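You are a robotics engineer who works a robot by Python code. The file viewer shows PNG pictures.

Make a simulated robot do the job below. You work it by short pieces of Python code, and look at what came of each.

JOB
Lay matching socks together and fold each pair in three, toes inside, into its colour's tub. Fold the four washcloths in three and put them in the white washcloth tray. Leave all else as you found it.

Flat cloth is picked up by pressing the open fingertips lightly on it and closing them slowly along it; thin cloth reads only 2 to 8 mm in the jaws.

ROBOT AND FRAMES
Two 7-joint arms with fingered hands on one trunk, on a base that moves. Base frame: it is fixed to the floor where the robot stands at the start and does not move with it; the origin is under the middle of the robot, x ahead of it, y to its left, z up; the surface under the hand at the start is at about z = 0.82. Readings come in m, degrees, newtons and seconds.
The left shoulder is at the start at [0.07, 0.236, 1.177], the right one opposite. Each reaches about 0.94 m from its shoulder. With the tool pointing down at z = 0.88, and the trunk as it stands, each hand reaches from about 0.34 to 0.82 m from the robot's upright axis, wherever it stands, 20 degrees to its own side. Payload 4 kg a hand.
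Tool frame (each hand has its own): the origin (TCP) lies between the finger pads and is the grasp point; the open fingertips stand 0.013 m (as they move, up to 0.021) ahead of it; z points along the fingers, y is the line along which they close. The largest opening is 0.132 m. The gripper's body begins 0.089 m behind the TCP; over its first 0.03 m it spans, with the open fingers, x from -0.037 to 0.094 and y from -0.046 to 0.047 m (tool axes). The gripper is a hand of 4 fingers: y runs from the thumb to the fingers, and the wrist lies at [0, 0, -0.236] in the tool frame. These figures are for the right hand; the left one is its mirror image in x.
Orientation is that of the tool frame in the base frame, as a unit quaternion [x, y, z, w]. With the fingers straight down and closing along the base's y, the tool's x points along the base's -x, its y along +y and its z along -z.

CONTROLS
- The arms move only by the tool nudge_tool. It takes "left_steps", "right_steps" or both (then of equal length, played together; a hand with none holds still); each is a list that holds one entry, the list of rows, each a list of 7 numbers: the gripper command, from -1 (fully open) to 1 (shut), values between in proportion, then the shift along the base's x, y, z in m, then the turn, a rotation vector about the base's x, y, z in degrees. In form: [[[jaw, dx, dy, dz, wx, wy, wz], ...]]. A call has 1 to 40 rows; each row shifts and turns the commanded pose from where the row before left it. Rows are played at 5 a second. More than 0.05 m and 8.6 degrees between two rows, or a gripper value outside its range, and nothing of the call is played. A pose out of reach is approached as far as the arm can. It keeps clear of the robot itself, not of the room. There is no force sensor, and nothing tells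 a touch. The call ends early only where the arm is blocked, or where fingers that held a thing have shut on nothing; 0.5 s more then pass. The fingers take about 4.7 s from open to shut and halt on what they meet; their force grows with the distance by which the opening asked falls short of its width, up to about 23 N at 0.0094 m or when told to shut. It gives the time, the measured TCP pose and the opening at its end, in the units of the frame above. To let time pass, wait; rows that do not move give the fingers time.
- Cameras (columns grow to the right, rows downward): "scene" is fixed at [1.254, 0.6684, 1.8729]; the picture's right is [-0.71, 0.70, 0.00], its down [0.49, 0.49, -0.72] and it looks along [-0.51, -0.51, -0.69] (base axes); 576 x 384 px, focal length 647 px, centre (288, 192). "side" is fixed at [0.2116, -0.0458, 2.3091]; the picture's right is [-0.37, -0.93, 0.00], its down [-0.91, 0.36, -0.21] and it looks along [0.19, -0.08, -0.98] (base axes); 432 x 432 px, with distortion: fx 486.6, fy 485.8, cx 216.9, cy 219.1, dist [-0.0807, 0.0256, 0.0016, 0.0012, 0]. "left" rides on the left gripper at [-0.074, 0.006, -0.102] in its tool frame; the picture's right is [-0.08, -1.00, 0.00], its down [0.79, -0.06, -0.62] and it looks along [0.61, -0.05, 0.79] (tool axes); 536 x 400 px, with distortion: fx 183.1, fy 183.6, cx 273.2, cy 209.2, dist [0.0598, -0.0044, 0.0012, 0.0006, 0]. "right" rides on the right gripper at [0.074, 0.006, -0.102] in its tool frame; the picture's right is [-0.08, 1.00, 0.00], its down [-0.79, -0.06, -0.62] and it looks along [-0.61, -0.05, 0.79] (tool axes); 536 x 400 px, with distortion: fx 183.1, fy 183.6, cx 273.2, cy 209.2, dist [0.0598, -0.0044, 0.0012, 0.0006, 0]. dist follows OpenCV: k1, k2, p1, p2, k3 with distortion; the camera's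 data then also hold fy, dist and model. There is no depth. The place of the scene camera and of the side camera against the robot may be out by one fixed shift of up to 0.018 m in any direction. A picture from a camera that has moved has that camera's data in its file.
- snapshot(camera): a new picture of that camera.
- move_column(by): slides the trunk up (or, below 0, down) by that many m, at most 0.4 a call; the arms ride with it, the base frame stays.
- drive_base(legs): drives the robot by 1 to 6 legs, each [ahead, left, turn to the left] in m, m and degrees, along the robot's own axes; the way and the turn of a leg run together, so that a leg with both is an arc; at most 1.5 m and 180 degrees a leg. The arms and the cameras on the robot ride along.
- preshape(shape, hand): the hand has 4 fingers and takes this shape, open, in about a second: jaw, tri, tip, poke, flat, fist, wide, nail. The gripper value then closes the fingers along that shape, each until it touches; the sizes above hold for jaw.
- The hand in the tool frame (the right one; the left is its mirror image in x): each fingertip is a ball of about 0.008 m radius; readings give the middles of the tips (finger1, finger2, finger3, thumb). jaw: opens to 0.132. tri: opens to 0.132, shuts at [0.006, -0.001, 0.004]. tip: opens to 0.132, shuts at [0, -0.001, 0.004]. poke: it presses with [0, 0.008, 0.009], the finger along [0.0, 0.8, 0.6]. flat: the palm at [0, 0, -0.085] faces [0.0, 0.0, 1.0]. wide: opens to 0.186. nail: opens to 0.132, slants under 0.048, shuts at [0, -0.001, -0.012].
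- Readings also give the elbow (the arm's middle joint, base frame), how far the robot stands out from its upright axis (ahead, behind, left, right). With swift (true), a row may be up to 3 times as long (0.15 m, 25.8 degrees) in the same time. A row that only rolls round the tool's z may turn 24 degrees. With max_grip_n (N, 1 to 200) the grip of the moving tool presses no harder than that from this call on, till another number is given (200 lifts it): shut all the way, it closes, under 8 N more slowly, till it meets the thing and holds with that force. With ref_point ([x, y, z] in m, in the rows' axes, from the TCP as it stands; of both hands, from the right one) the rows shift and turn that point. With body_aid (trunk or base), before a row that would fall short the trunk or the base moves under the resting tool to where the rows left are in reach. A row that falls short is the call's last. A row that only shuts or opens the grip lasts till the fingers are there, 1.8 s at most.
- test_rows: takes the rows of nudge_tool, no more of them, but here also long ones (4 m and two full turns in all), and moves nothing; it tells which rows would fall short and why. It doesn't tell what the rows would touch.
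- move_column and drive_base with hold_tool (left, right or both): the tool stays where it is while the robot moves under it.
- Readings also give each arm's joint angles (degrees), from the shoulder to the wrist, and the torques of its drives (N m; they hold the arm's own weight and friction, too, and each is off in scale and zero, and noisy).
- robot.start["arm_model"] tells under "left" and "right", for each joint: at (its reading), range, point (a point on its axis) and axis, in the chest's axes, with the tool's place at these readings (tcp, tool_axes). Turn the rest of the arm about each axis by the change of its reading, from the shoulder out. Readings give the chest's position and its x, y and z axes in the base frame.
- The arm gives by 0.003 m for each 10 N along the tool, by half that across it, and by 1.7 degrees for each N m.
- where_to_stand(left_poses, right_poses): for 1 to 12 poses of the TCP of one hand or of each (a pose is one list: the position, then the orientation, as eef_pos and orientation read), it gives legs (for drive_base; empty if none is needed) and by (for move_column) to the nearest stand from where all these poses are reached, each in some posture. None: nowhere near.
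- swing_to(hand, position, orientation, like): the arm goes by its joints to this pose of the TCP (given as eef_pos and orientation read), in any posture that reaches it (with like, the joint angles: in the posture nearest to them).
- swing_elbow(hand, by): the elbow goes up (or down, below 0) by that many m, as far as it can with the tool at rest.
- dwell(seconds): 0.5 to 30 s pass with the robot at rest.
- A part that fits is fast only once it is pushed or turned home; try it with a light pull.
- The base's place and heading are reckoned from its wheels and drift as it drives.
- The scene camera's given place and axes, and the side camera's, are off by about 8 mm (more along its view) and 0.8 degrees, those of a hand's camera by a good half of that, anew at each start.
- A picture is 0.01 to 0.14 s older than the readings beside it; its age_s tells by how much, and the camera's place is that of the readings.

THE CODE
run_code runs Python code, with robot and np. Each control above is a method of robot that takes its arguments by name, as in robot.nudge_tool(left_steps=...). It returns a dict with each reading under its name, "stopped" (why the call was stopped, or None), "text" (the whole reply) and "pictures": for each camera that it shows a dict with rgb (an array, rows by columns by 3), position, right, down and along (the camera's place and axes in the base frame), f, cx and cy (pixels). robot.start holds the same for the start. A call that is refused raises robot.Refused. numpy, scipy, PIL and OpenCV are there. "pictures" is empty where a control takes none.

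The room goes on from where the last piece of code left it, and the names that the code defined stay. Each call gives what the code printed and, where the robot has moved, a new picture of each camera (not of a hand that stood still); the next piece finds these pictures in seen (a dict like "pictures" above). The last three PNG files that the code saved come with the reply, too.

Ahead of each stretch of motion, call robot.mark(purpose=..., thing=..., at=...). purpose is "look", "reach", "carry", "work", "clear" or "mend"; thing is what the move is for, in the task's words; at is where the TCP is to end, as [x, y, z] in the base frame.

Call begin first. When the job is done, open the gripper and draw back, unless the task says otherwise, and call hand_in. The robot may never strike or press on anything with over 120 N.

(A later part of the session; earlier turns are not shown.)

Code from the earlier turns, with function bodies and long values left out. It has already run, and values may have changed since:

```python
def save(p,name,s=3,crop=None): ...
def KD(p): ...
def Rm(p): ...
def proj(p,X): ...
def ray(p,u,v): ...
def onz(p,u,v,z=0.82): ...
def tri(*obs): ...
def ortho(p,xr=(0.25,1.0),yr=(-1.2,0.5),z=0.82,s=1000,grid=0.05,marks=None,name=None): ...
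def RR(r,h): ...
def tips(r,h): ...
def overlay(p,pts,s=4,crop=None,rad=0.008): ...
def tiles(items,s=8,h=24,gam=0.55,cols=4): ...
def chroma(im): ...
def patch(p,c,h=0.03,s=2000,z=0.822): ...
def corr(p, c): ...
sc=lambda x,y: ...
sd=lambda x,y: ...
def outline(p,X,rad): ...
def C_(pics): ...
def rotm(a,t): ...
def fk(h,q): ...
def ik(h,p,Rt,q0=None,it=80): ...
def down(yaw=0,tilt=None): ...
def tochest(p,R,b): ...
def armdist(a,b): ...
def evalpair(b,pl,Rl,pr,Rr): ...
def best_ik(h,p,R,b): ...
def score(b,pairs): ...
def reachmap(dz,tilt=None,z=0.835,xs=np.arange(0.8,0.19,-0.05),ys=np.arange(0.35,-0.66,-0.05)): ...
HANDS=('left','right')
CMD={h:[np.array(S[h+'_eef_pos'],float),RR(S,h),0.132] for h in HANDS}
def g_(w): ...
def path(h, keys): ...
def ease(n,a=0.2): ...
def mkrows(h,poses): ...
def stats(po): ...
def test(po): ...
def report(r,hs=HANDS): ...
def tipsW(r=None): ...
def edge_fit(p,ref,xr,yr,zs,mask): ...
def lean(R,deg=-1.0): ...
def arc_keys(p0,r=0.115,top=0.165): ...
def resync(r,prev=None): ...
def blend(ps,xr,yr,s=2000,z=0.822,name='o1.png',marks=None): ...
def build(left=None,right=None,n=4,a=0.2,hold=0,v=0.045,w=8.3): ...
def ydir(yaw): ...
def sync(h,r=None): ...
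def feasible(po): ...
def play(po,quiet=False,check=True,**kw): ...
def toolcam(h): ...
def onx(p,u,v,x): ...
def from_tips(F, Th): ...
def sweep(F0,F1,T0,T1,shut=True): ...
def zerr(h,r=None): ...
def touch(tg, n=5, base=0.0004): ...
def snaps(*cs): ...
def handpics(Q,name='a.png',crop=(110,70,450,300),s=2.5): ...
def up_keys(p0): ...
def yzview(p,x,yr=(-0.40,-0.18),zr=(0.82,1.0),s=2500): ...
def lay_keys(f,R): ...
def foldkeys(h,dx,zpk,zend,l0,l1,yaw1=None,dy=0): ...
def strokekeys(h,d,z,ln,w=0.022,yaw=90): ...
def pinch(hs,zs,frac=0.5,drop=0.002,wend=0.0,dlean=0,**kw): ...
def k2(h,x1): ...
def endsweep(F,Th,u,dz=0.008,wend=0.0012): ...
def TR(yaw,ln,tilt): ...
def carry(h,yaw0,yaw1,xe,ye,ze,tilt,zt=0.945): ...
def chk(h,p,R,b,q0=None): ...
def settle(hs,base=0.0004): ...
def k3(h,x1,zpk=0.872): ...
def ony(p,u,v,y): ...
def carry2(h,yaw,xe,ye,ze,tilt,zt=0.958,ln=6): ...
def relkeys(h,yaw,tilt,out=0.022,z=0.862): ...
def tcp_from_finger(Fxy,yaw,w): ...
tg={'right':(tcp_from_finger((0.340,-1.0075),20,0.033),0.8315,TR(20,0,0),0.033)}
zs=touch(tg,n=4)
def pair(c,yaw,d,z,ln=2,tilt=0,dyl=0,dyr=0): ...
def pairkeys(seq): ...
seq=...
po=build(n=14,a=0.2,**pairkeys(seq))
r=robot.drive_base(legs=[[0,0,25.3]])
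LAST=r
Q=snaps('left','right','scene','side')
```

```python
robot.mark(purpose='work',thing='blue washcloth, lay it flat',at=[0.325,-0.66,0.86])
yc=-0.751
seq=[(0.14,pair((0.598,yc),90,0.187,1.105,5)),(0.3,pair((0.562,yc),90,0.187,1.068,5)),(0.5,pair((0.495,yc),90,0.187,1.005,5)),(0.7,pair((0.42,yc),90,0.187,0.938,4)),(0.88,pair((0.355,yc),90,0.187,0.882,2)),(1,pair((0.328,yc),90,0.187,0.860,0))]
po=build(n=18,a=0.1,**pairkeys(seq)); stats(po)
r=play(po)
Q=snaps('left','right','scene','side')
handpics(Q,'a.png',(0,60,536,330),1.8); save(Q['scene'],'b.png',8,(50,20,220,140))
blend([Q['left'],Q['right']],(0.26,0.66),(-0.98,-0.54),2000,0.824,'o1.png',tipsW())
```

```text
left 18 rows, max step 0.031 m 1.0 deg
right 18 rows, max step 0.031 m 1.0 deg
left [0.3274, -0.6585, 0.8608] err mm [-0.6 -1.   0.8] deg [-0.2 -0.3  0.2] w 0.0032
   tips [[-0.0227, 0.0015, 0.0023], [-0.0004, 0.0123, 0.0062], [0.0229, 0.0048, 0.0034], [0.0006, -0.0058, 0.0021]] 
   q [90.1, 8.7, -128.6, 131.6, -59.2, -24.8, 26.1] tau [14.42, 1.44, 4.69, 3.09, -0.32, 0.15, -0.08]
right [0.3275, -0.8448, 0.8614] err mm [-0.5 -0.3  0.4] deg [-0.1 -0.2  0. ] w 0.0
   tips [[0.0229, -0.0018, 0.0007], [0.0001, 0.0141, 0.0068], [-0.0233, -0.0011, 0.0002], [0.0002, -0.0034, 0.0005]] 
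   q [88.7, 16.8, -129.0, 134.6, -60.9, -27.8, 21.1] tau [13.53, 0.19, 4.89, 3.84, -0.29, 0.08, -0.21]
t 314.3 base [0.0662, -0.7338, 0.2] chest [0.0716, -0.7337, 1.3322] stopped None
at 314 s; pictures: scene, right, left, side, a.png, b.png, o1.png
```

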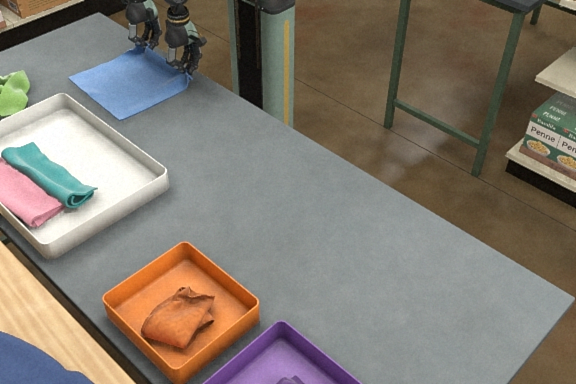

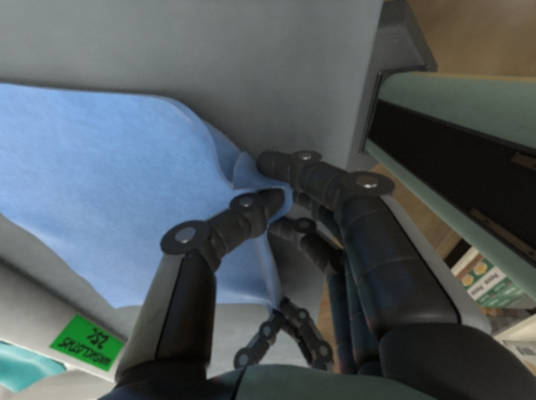

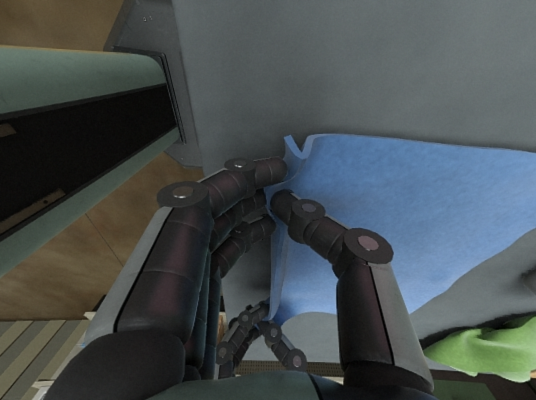

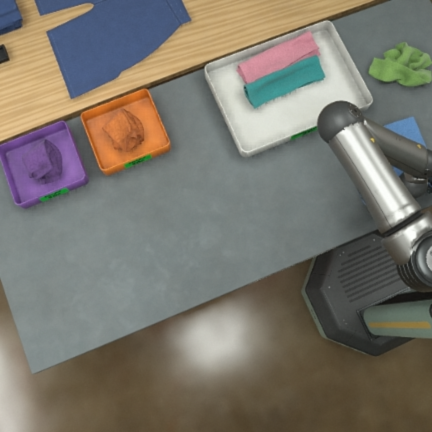

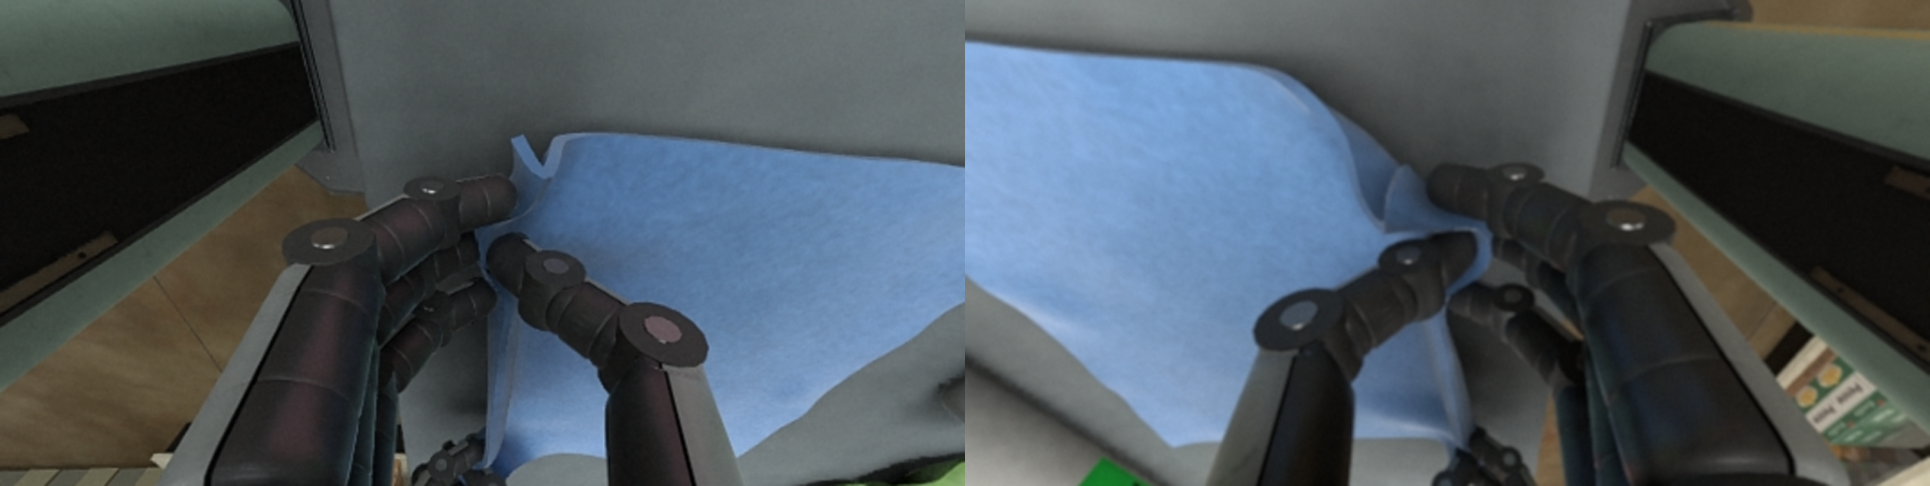

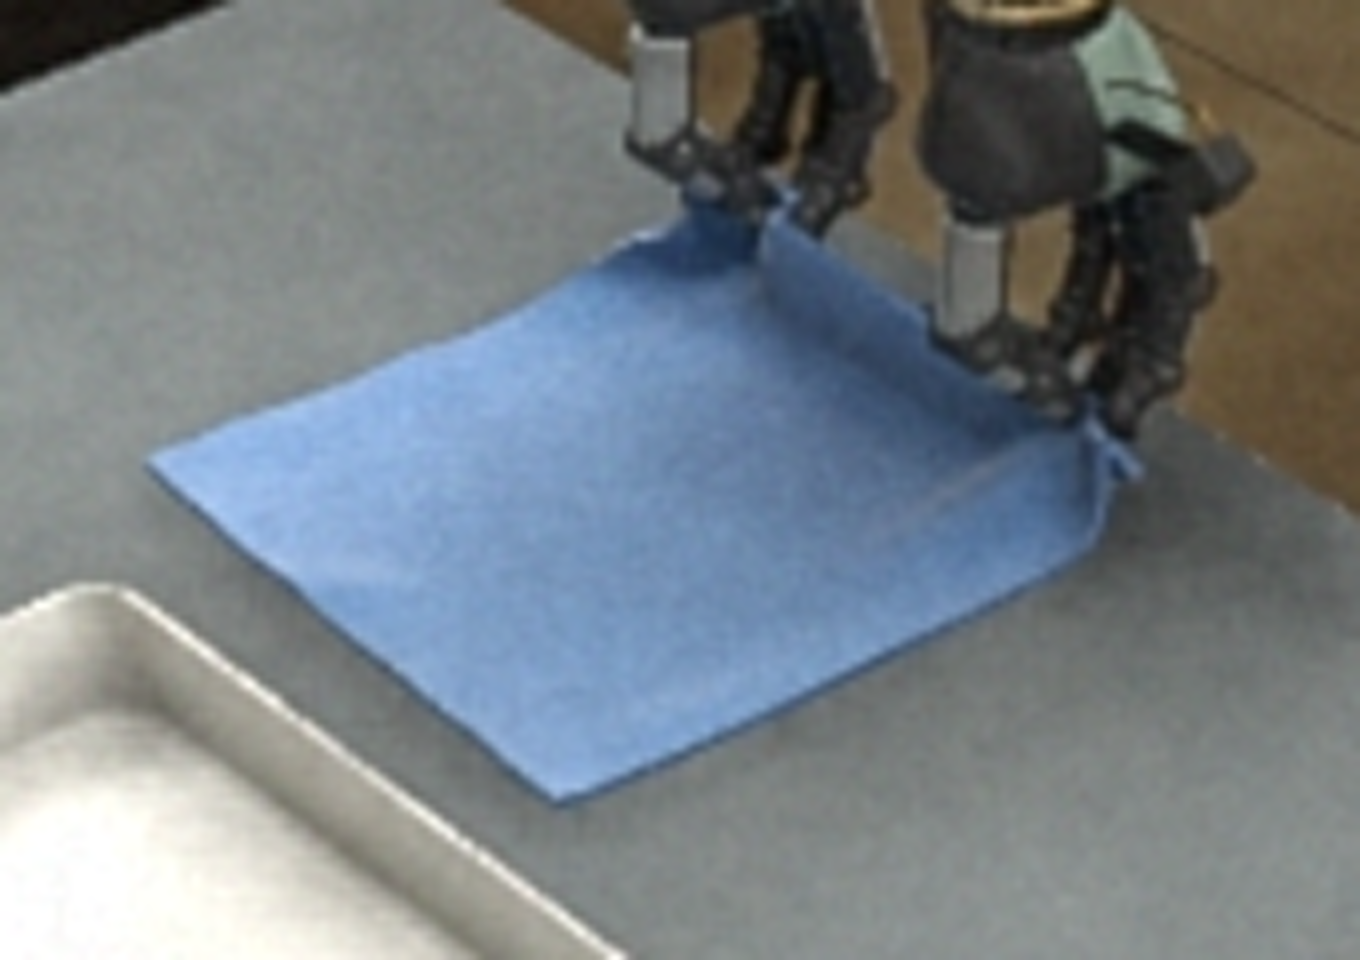

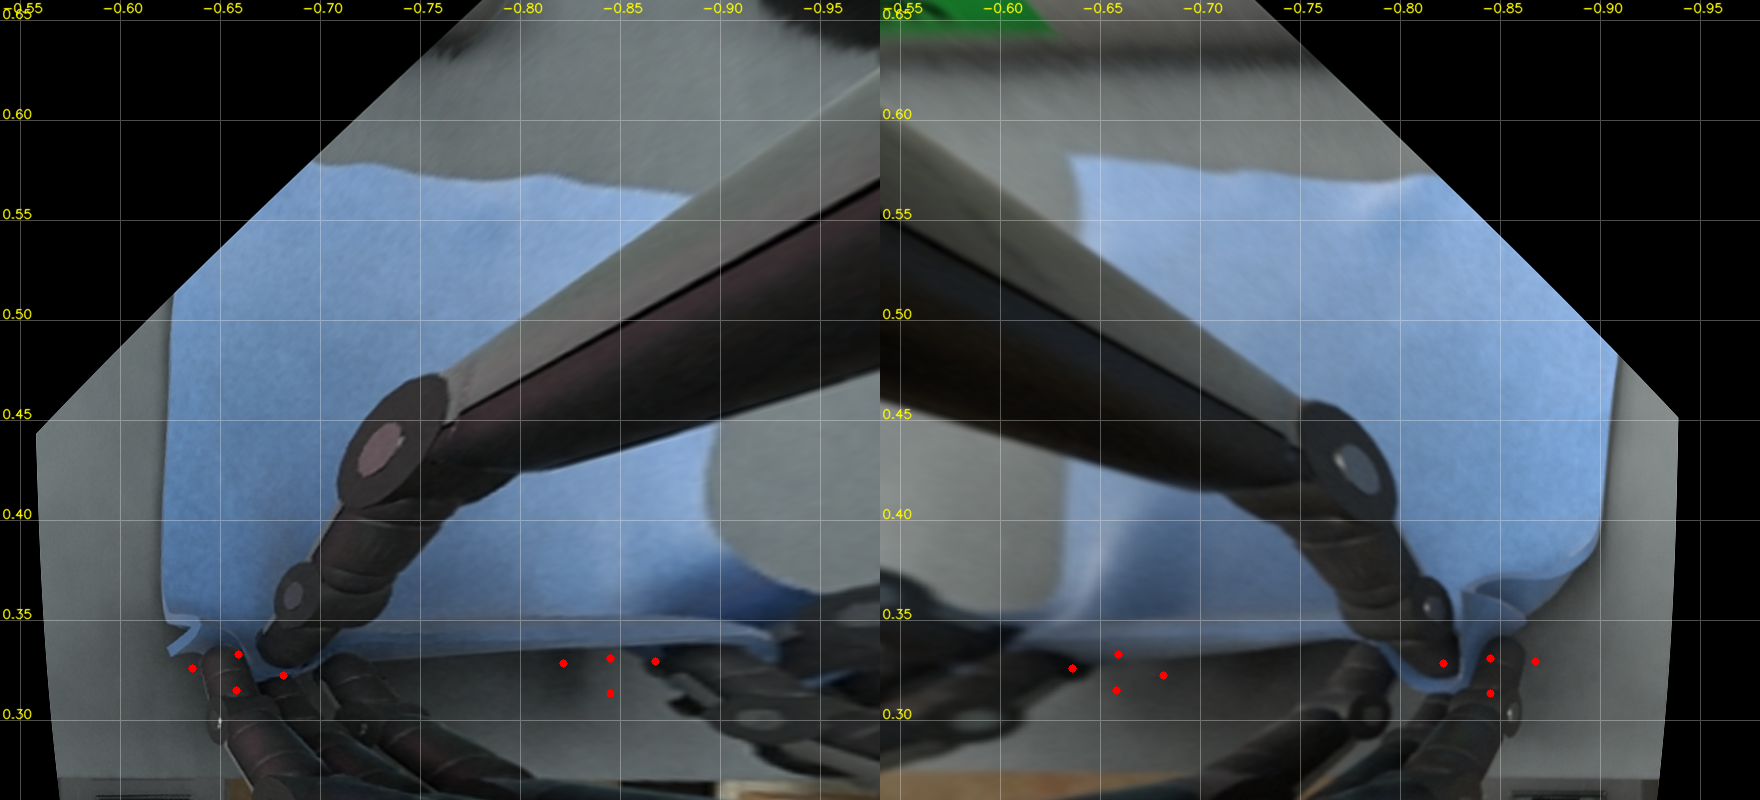

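```python
robot.mark(purpose='work',thing='blue washcloth, first fold',at=[0.435,-0.666,0.846])
def fold2(h,x1,y1,yaw1,zpk=0.885,zend=0.846,l1=-16):
    p,R,w=CMD[h]; dx=x1-p[0]; dy=y1-p[1]
    return [(0.3,[p[0]+0.25*dx,p[1]+0.35*dy,zpk],TR(90+(yaw1-90)*0.3,0.3*l1,0),None),(0.7,[p[0]+0.75*dx,p[1]+0.85*dy,zend+0.65*(zpk-zend)],TR(90+(yaw1-90)*0.8,0.75*l1,0),None),(1,[x1,y1,zend],TR(yaw1,l1,0),None)]
po=build(n=8,a=0.2,left=fold2('left',0.434,-0.666,86),right=fold2('right',0.414,-0.860,86,zend=0.847))
r=play(po)
Q=snaps('left','right','scene')
handpics(Q,'a.png')
blend([Q['left'],Q['right']],(0.28,0.66),(-0.98,-0.54),2000,0.825,'o1.png',tipsW())
```

```text
left [0.4323, -0.6684, 0.8476] err mm [-1.7 -2.4  1.6] deg [-0.2  0.2 -0.3] w 0.0032
   tips [[-0.0227, 0.0015, 0.0023], [0.0003, 0.0128, 0.0055], [0.0227, 0.0055, 0.0047], [0.0006, -0.0058, 0.0021]] 
   q [91.5, 12.2, -127.1, 102.9, -55.1, 9.6, -6.2] tau [18.35, 2.21, 4.52, 0.57, -1.36, 0.09, -0.08]
right [0.4137, -0.8591, 0.8489] err mm [-0.3  0.9  1.9] deg [0.1 0.1 0.1] w 0.0
   tips [[0.0229, -0.0018, 0.0007], [-0.0003, 0.0152, 0.0072], [-0.0226, 0.0005, 0.0025], [0.0002, -0.0034, 0.0005]] 
   q [90.3, 25.2, -126.4, 111.2, -56.5, 3.7, -3.9] tau [15.66, 0.31, 4.55, 1.66, -1.47, -0.03, -0.16]
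t 316.4 base [0.0662, -0.7338, 0.2] chest [0.0722, -0.734, 1.3326] stopped None
at 316 s; pictures: scene, right, left, side, a.png, o1.png
```

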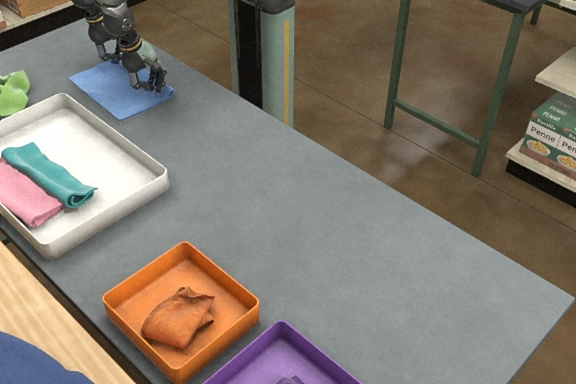

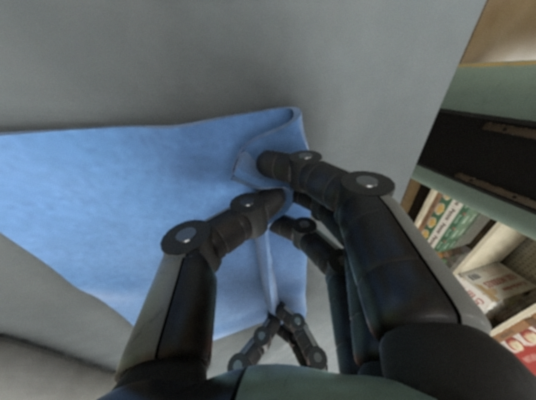

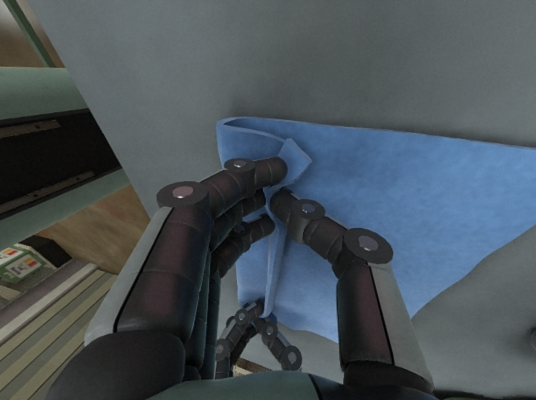

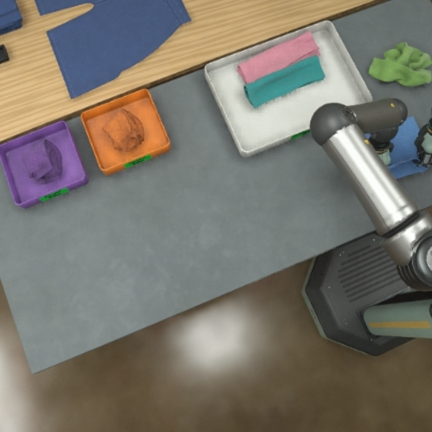

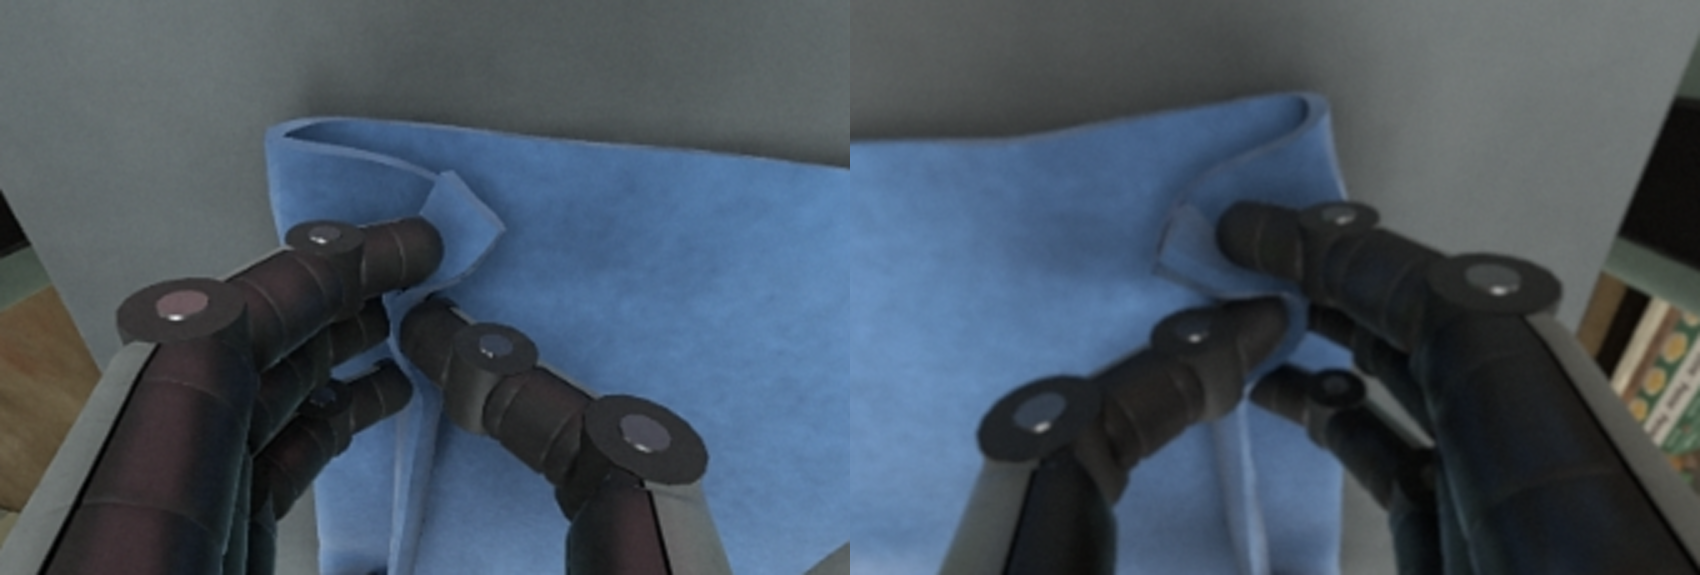

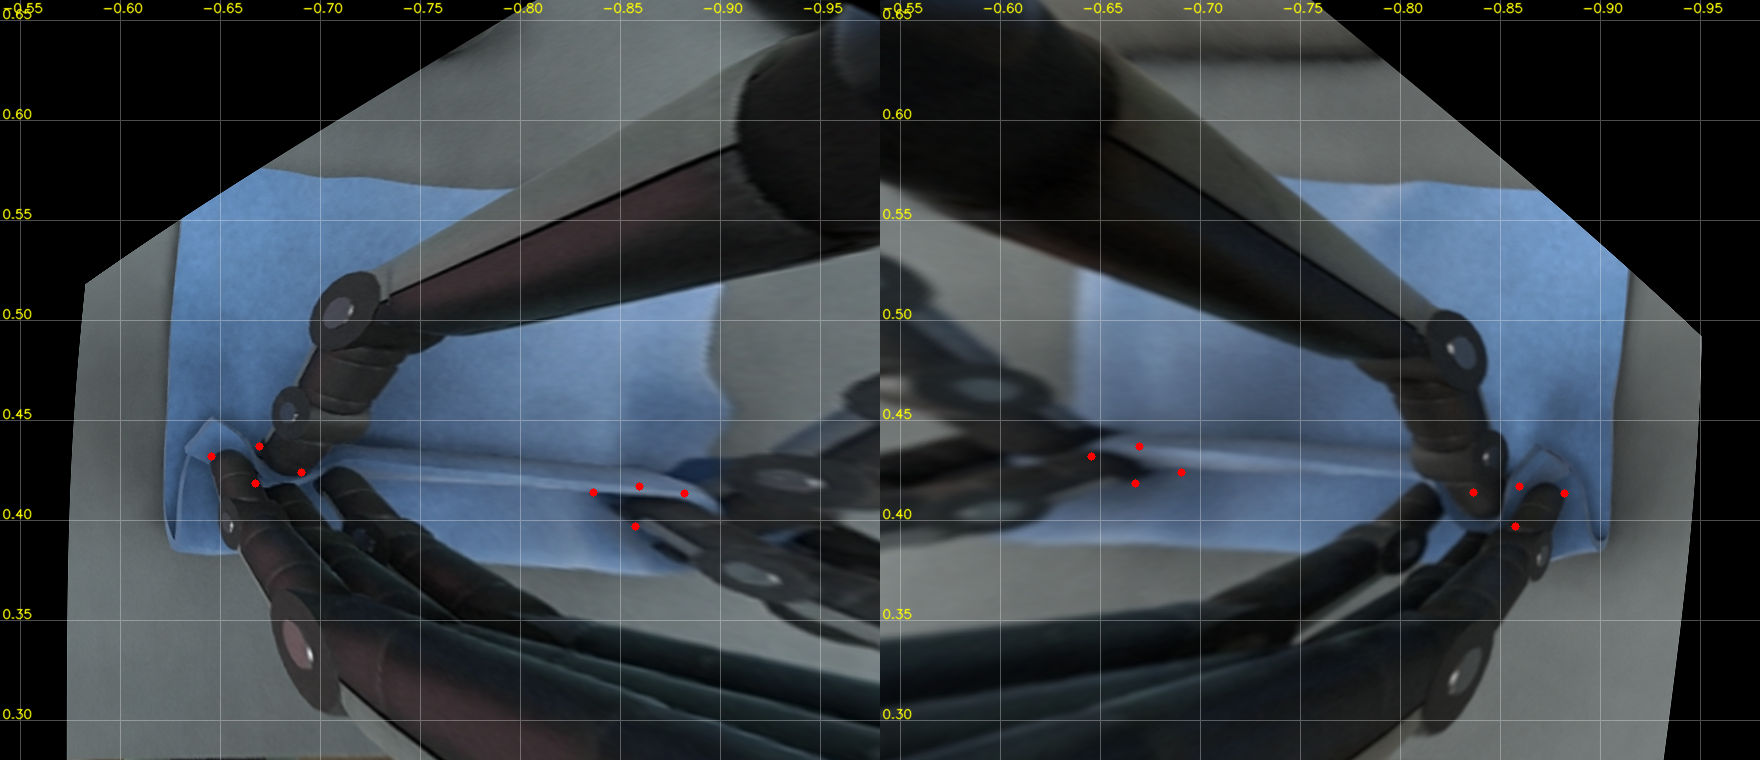

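```python
robot.mark(purpose='work',thing='blue washcloth, lay the hem flat',at=[0.49,-0.668,0.87])
def stroke2(h,d,z,ln,yaw,w=0.022,dyo=0.0,back=0.0):
    p=CMD[h][0]; sg=np.sign(d); e=np.array([np.sin(np.radians(yaw)),-np.cos(np.radians(yaw)),0]); o=np.array([0,dyo,0])
    P=lambda s,zz,k=1:np.r_[(p+e*s+o*k)[:2],zz]
    return [(0.3,P(sg*(0.008-back),z+0.003,0),TR(yaw,0.2*ln,0),w),(0.42,P(sg*(0.02-back),z,0.3),TR(yaw,ln,0),w),(0.85,P(d,z),None,w),(1,P(d+sg*0.012,z+0.025),None,w+0.004)]
po=build(n=10,a=0.15,left=stroke2('left',0.046,0.8455,6,86,dyo=0.003),right=stroke2('right',0.042,0.847,6,86,dyo=-0.002,back=0.004))
r=play(po)
Q=snaps('left','right','scene')
handpics(Q,'a.png',(60,60,480,330),2.2)
blend([Q['left'],Q['right']],(0.28,0.66),(-0.98,-0.54),2000,0.825,'o1.png',tipsW())
```

```text
left [0.4909, -0.6672, 0.8711] err mm [-1.  -0.2  0.6] deg [-0.  -0.1  0.1] w 0.0249
   tips [[-0.0232, 0.0211, 0.0049], [0.0001, 0.0204, 0.0049], [0.0229, 0.0206, 0.0053], [-0.0003, -0.022, 0.0046]] 
   q [94.3, 15.5, -124.6, 112.9, -57.3, -14.8, -0.3] tau [17.77, 0.26, 7.15, 1.01, 0.14, -0.08, -0.04]
right [0.4676, -0.8668, 0.8721] err mm [-0.3 -1.   0.1] deg [-0.1  0.2 -0.2] w 0.0233
   tips [[0.023, 0.0215, 0.0054], [0.0001, 0.0211, 0.0055], [-0.023, 0.0202, 0.0067], [0.0001, -0.0234, 0.0045]] 
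   q [94.6, 26.2, -126.7, 121.2, -58.1, -19.6, 4.0] tau [14.8, -1.24, 6.59, 1.9, 0.08, -0.37, -0.18]
t 319.0 base [0.0662, -0.7338, 0.2] chest [0.0725, -0.7337, 1.3318] stopped None
at 319 s; pictures: scene, right, left, side, a.png, o1.png
```

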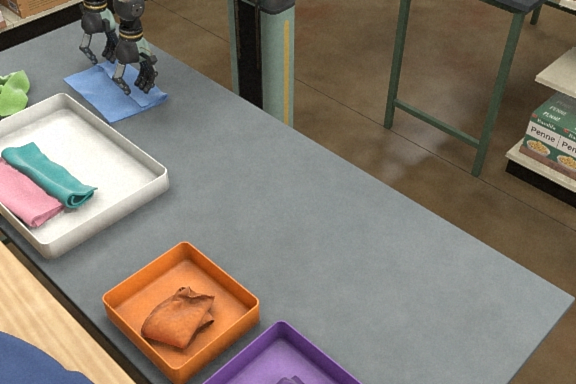

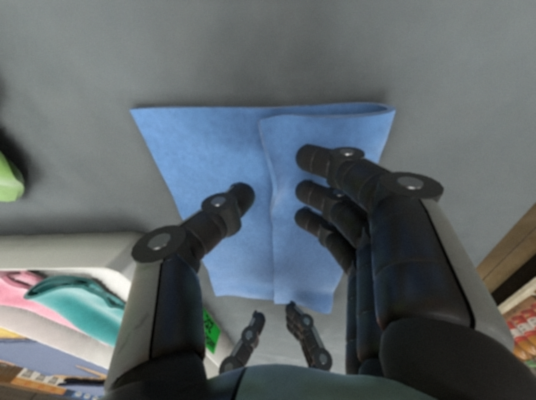

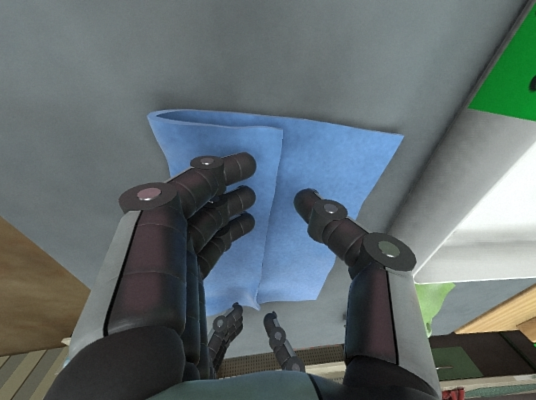

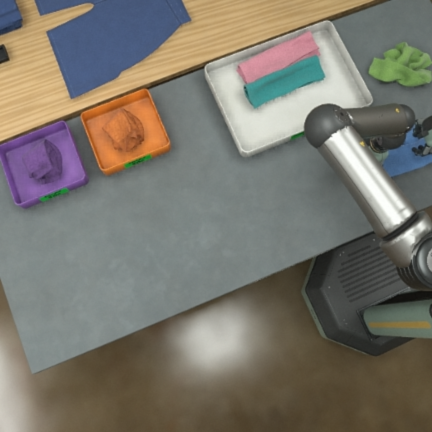

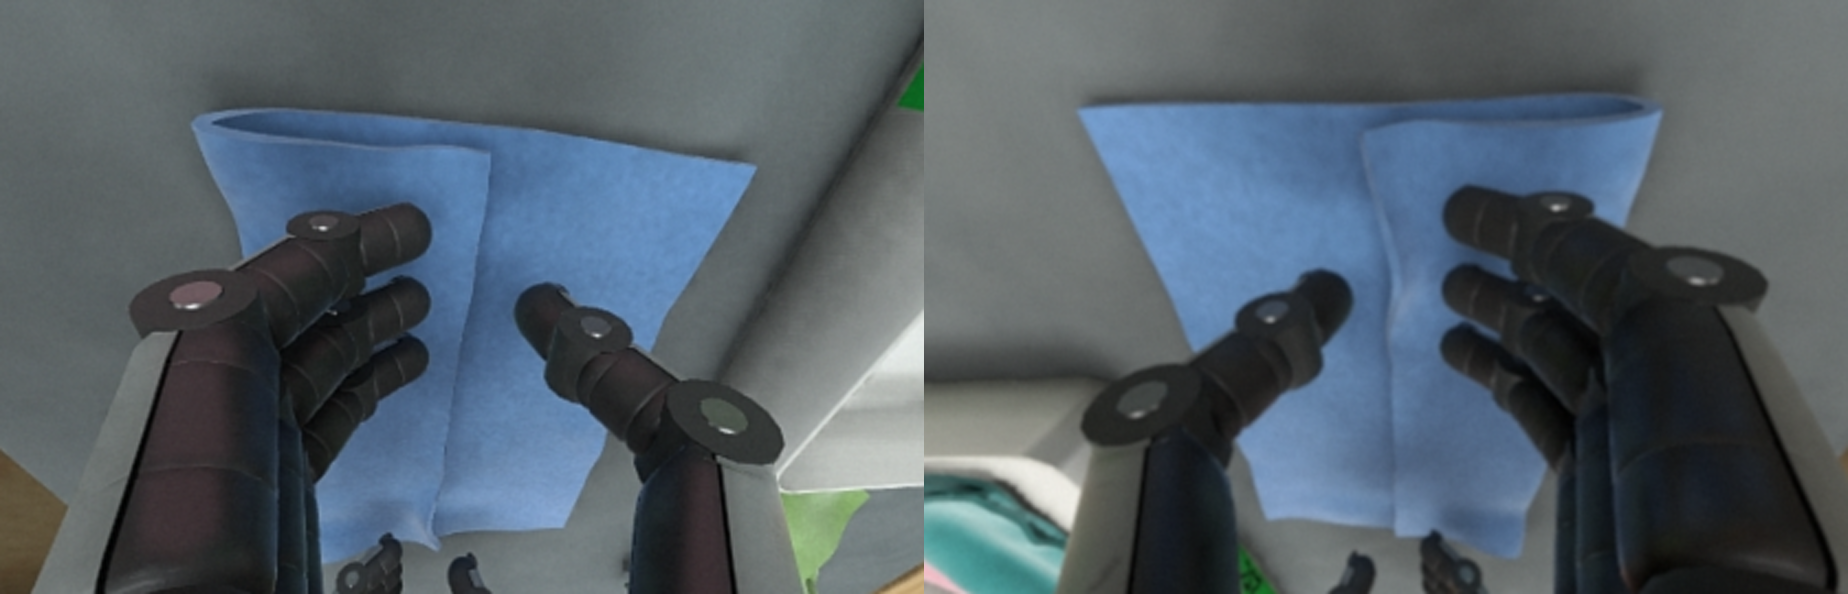

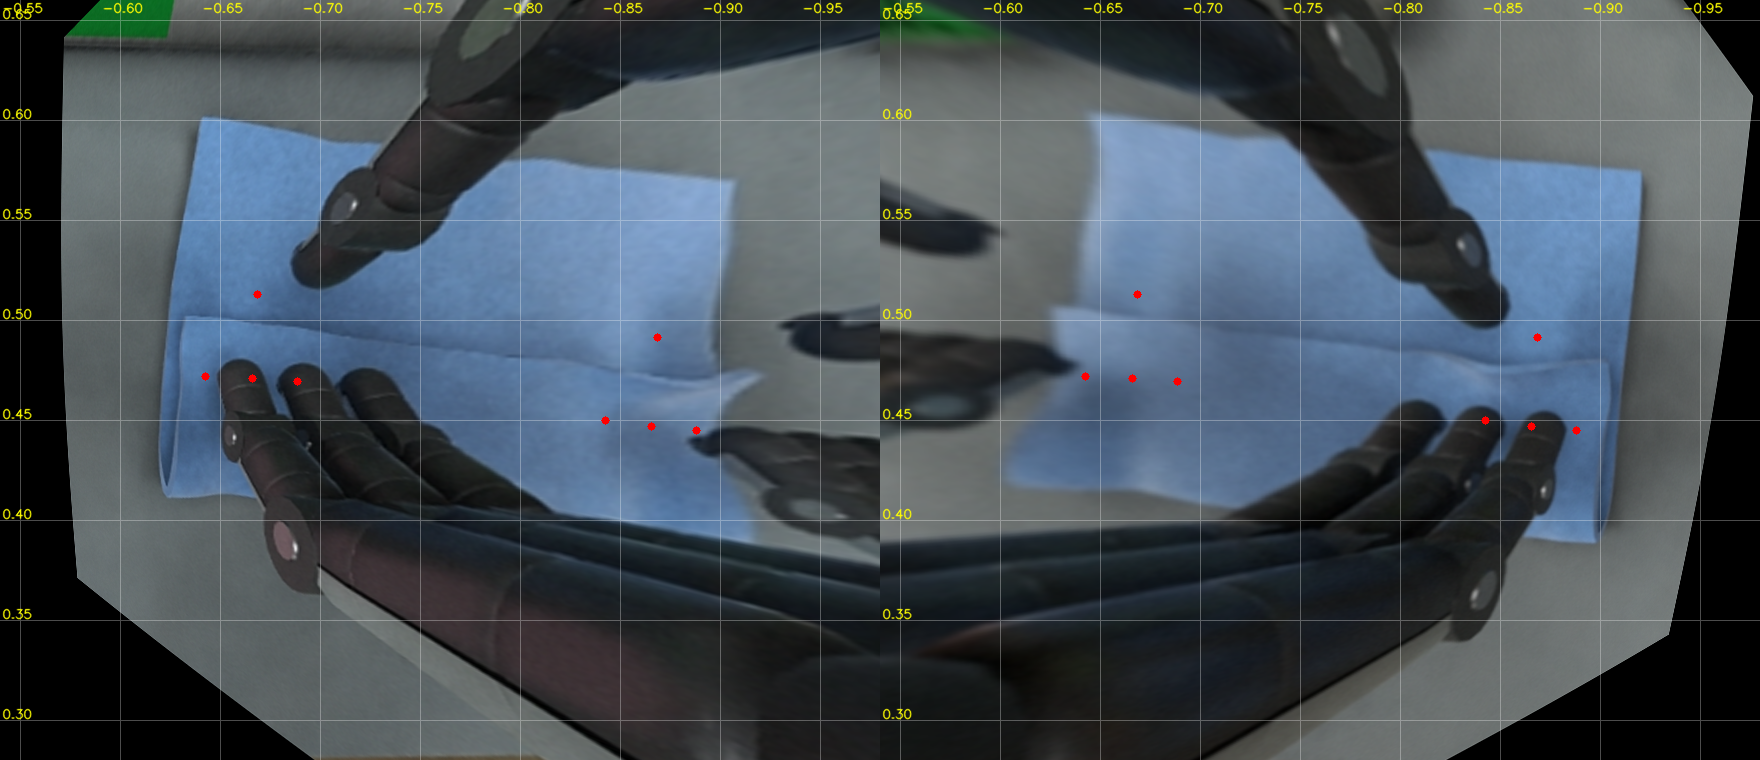

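```python
p=Q['left']; Rh=RR(LAST,'left'); tcp=np.array(LAST['left_eef_pos'])
def intool(u,v,xt):
    o=Rh.inv().apply(np.array(p['position'])-tcp); d=Rh.inv().apply(ray(p,u,v)); return o+d*(xt-o[0])/d[0]
for nm,(u,v) in {'PIP centre':(390,250),'PIP outer':(416,262),'DIP centre':(331,209),'DIP outer':(347,213)}.items():
    print(nm,np.round(intool(u,v,-0.012),4),np.round(intool(u,v,-0.009),4))
save(p,'a.png',3,(230,60,536,400))
ortho(p,(0.58,0.70),(-0.80,-0.56),0.875,4000,grid=0.01,name='b.png');
```

```text
PIP centre [-0.012  -0.0487 -0.046 ] [-0.009  -0.0515 -0.0433]
PIP outer [-0.012  -0.0563 -0.0516] [-0.009  -0.0595 -0.0492]
DIP centre [-0.012  -0.0303 -0.0184] [-0.009  -0.0322 -0.0143]
DIP outer [-0.012  -0.0383 -0.0212] [-0.009  -0.0406 -0.0173]
at 319 s; pictures: a.png, b.png
```

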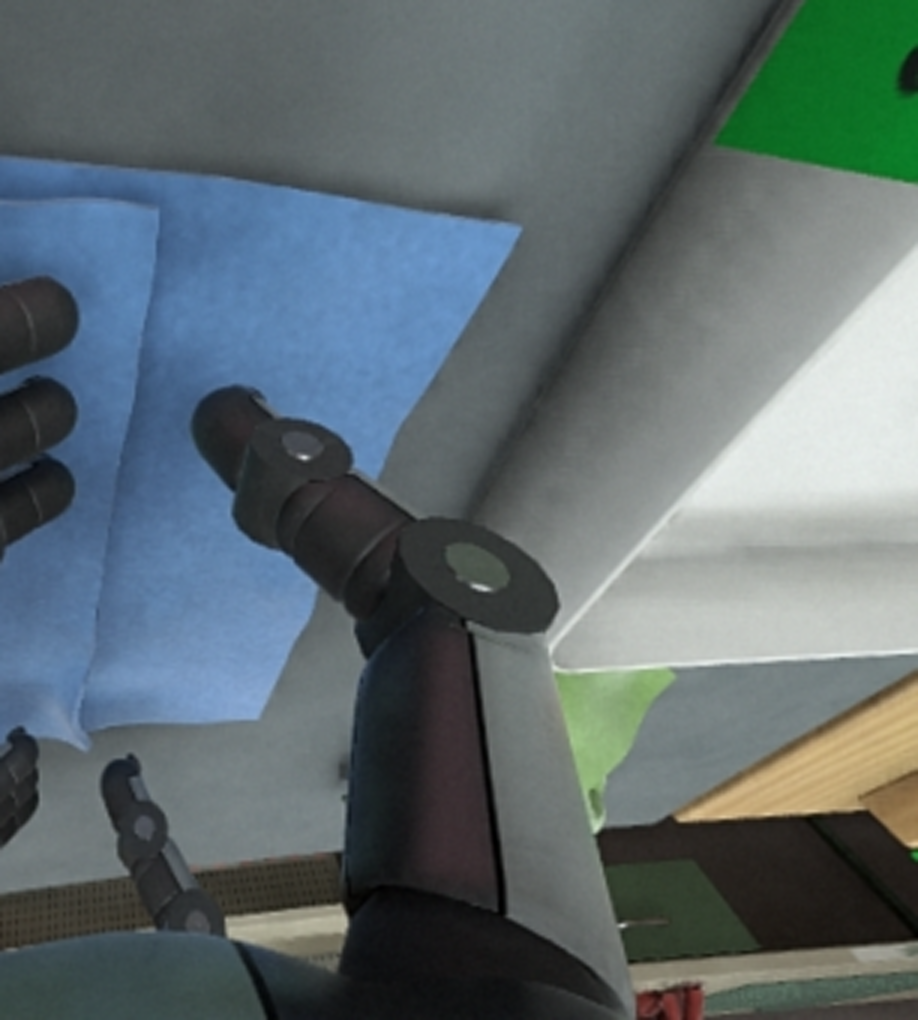

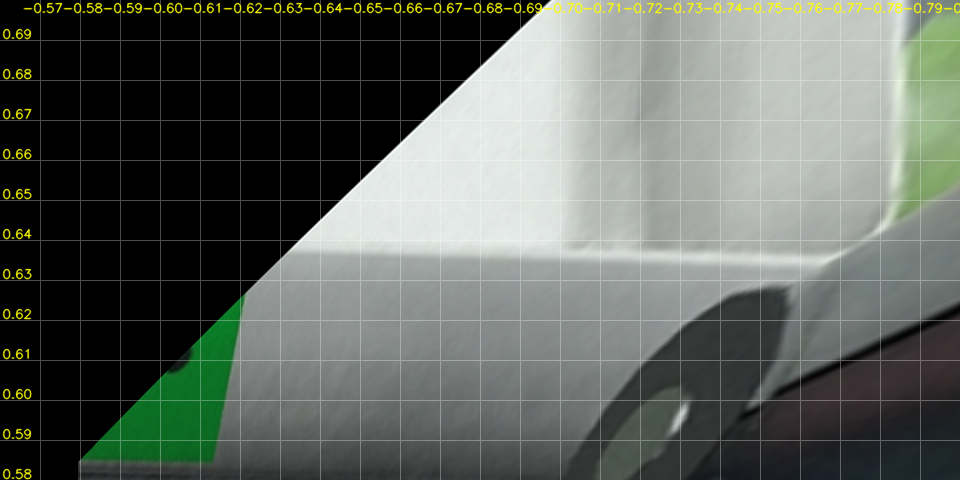

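```python
robot.mark(purpose='reach',thing='blue washcloth, far edge',at=[0.564,-0.677,0.8335])
yw=84.7; w=0.029
def tcp_from_thumb(Txy,yaw,w): return np.array(Txy)+ydir(yaw)*(w/2+0.0095)
tg={'left':(tcp_from_thumb((0.5875,-0.678),yw,w),0.8335,TR(yw,-1.5,0),w),'right':(tcp_from_thumb((0.569,-0.881),yw,w),0.8345,TR(yw,-1.5,0),w)}
play(build(n=6,a=0.25,**{h:[(0.62,[t[0][0]-0.008,t[0][1],0.858],t[2],t[3]),(1,[*t[0],t[1]],t[2],t[3])] for h,t in tg.items()}),quiet=True)
print({h:(round(1000*zerr(h),1),LAST[h+'_joint torques'][0]) for h in HANDS})
zs=settle(HANDS); print(zs)
robot.mark(purpose='work',thing='blue washcloth, pinch far edge',at=[0.547,-0.676,0.832])
r=pinch(HANDS,zs,frac=-0.6,dlean=-4,wend=0.0012)
Q=snaps('left','right','scene')
handpics(Q,'a.png')
blend([Q['left'],Q['right']],(0.28,0.66),(-0.98,-0.54),2000,0.825,'o1.png',tipsW())
```

```text
{'left': (np.float64(1.9), 18.89), 'right': (np.float64(2.3), 15.29)}
{'left': 0.8334, 'right': 0.8348}
left [0.5458, -0.6755, 0.8335] err mm [-0.5 -1.3  2.1] deg [-0.  -0.2  0. ] w 0.0091
   tips [[-0.0227, 0.0078, 0.0028], [0.0002, 0.012, 0.0037], [0.0224, 0.0083, 0.0035], [-0.0002, -0.0092, 0.001]] 
   q [89.0, 10.3, -124.6, 87.7, -56.7, 5.1, -17.6] tau [18.15, 1.23, 5.56, 0.62, -0.33, 0.35, -0.09]
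right [0.5281, -0.8768, 0.8347] err mm [0.3 0.4 1.9] deg [ 0.2 -0.3 -0.1] w 0.0079
   tips [[0.0236, 0.0045, 0.0013], [0.0004, 0.0136, 0.0045], [-0.023, 0.005, 0.0028], [-0.0002, -0.0056, 0.0]] 
   q [88.0, 26.0, -122.5, 97.7, -58.0, -1.1, -14.1] tau [15.48, -0.37, 5.59, 1.62, -0.08, 0.1, -0.19]
t 323.0 base [0.0663, -0.7338, 0.2] chest [0.0722, -0.7338, 1.3328] stopped None
at 323 s; pictures: scene, right, left, side, a.png, o1.png
```

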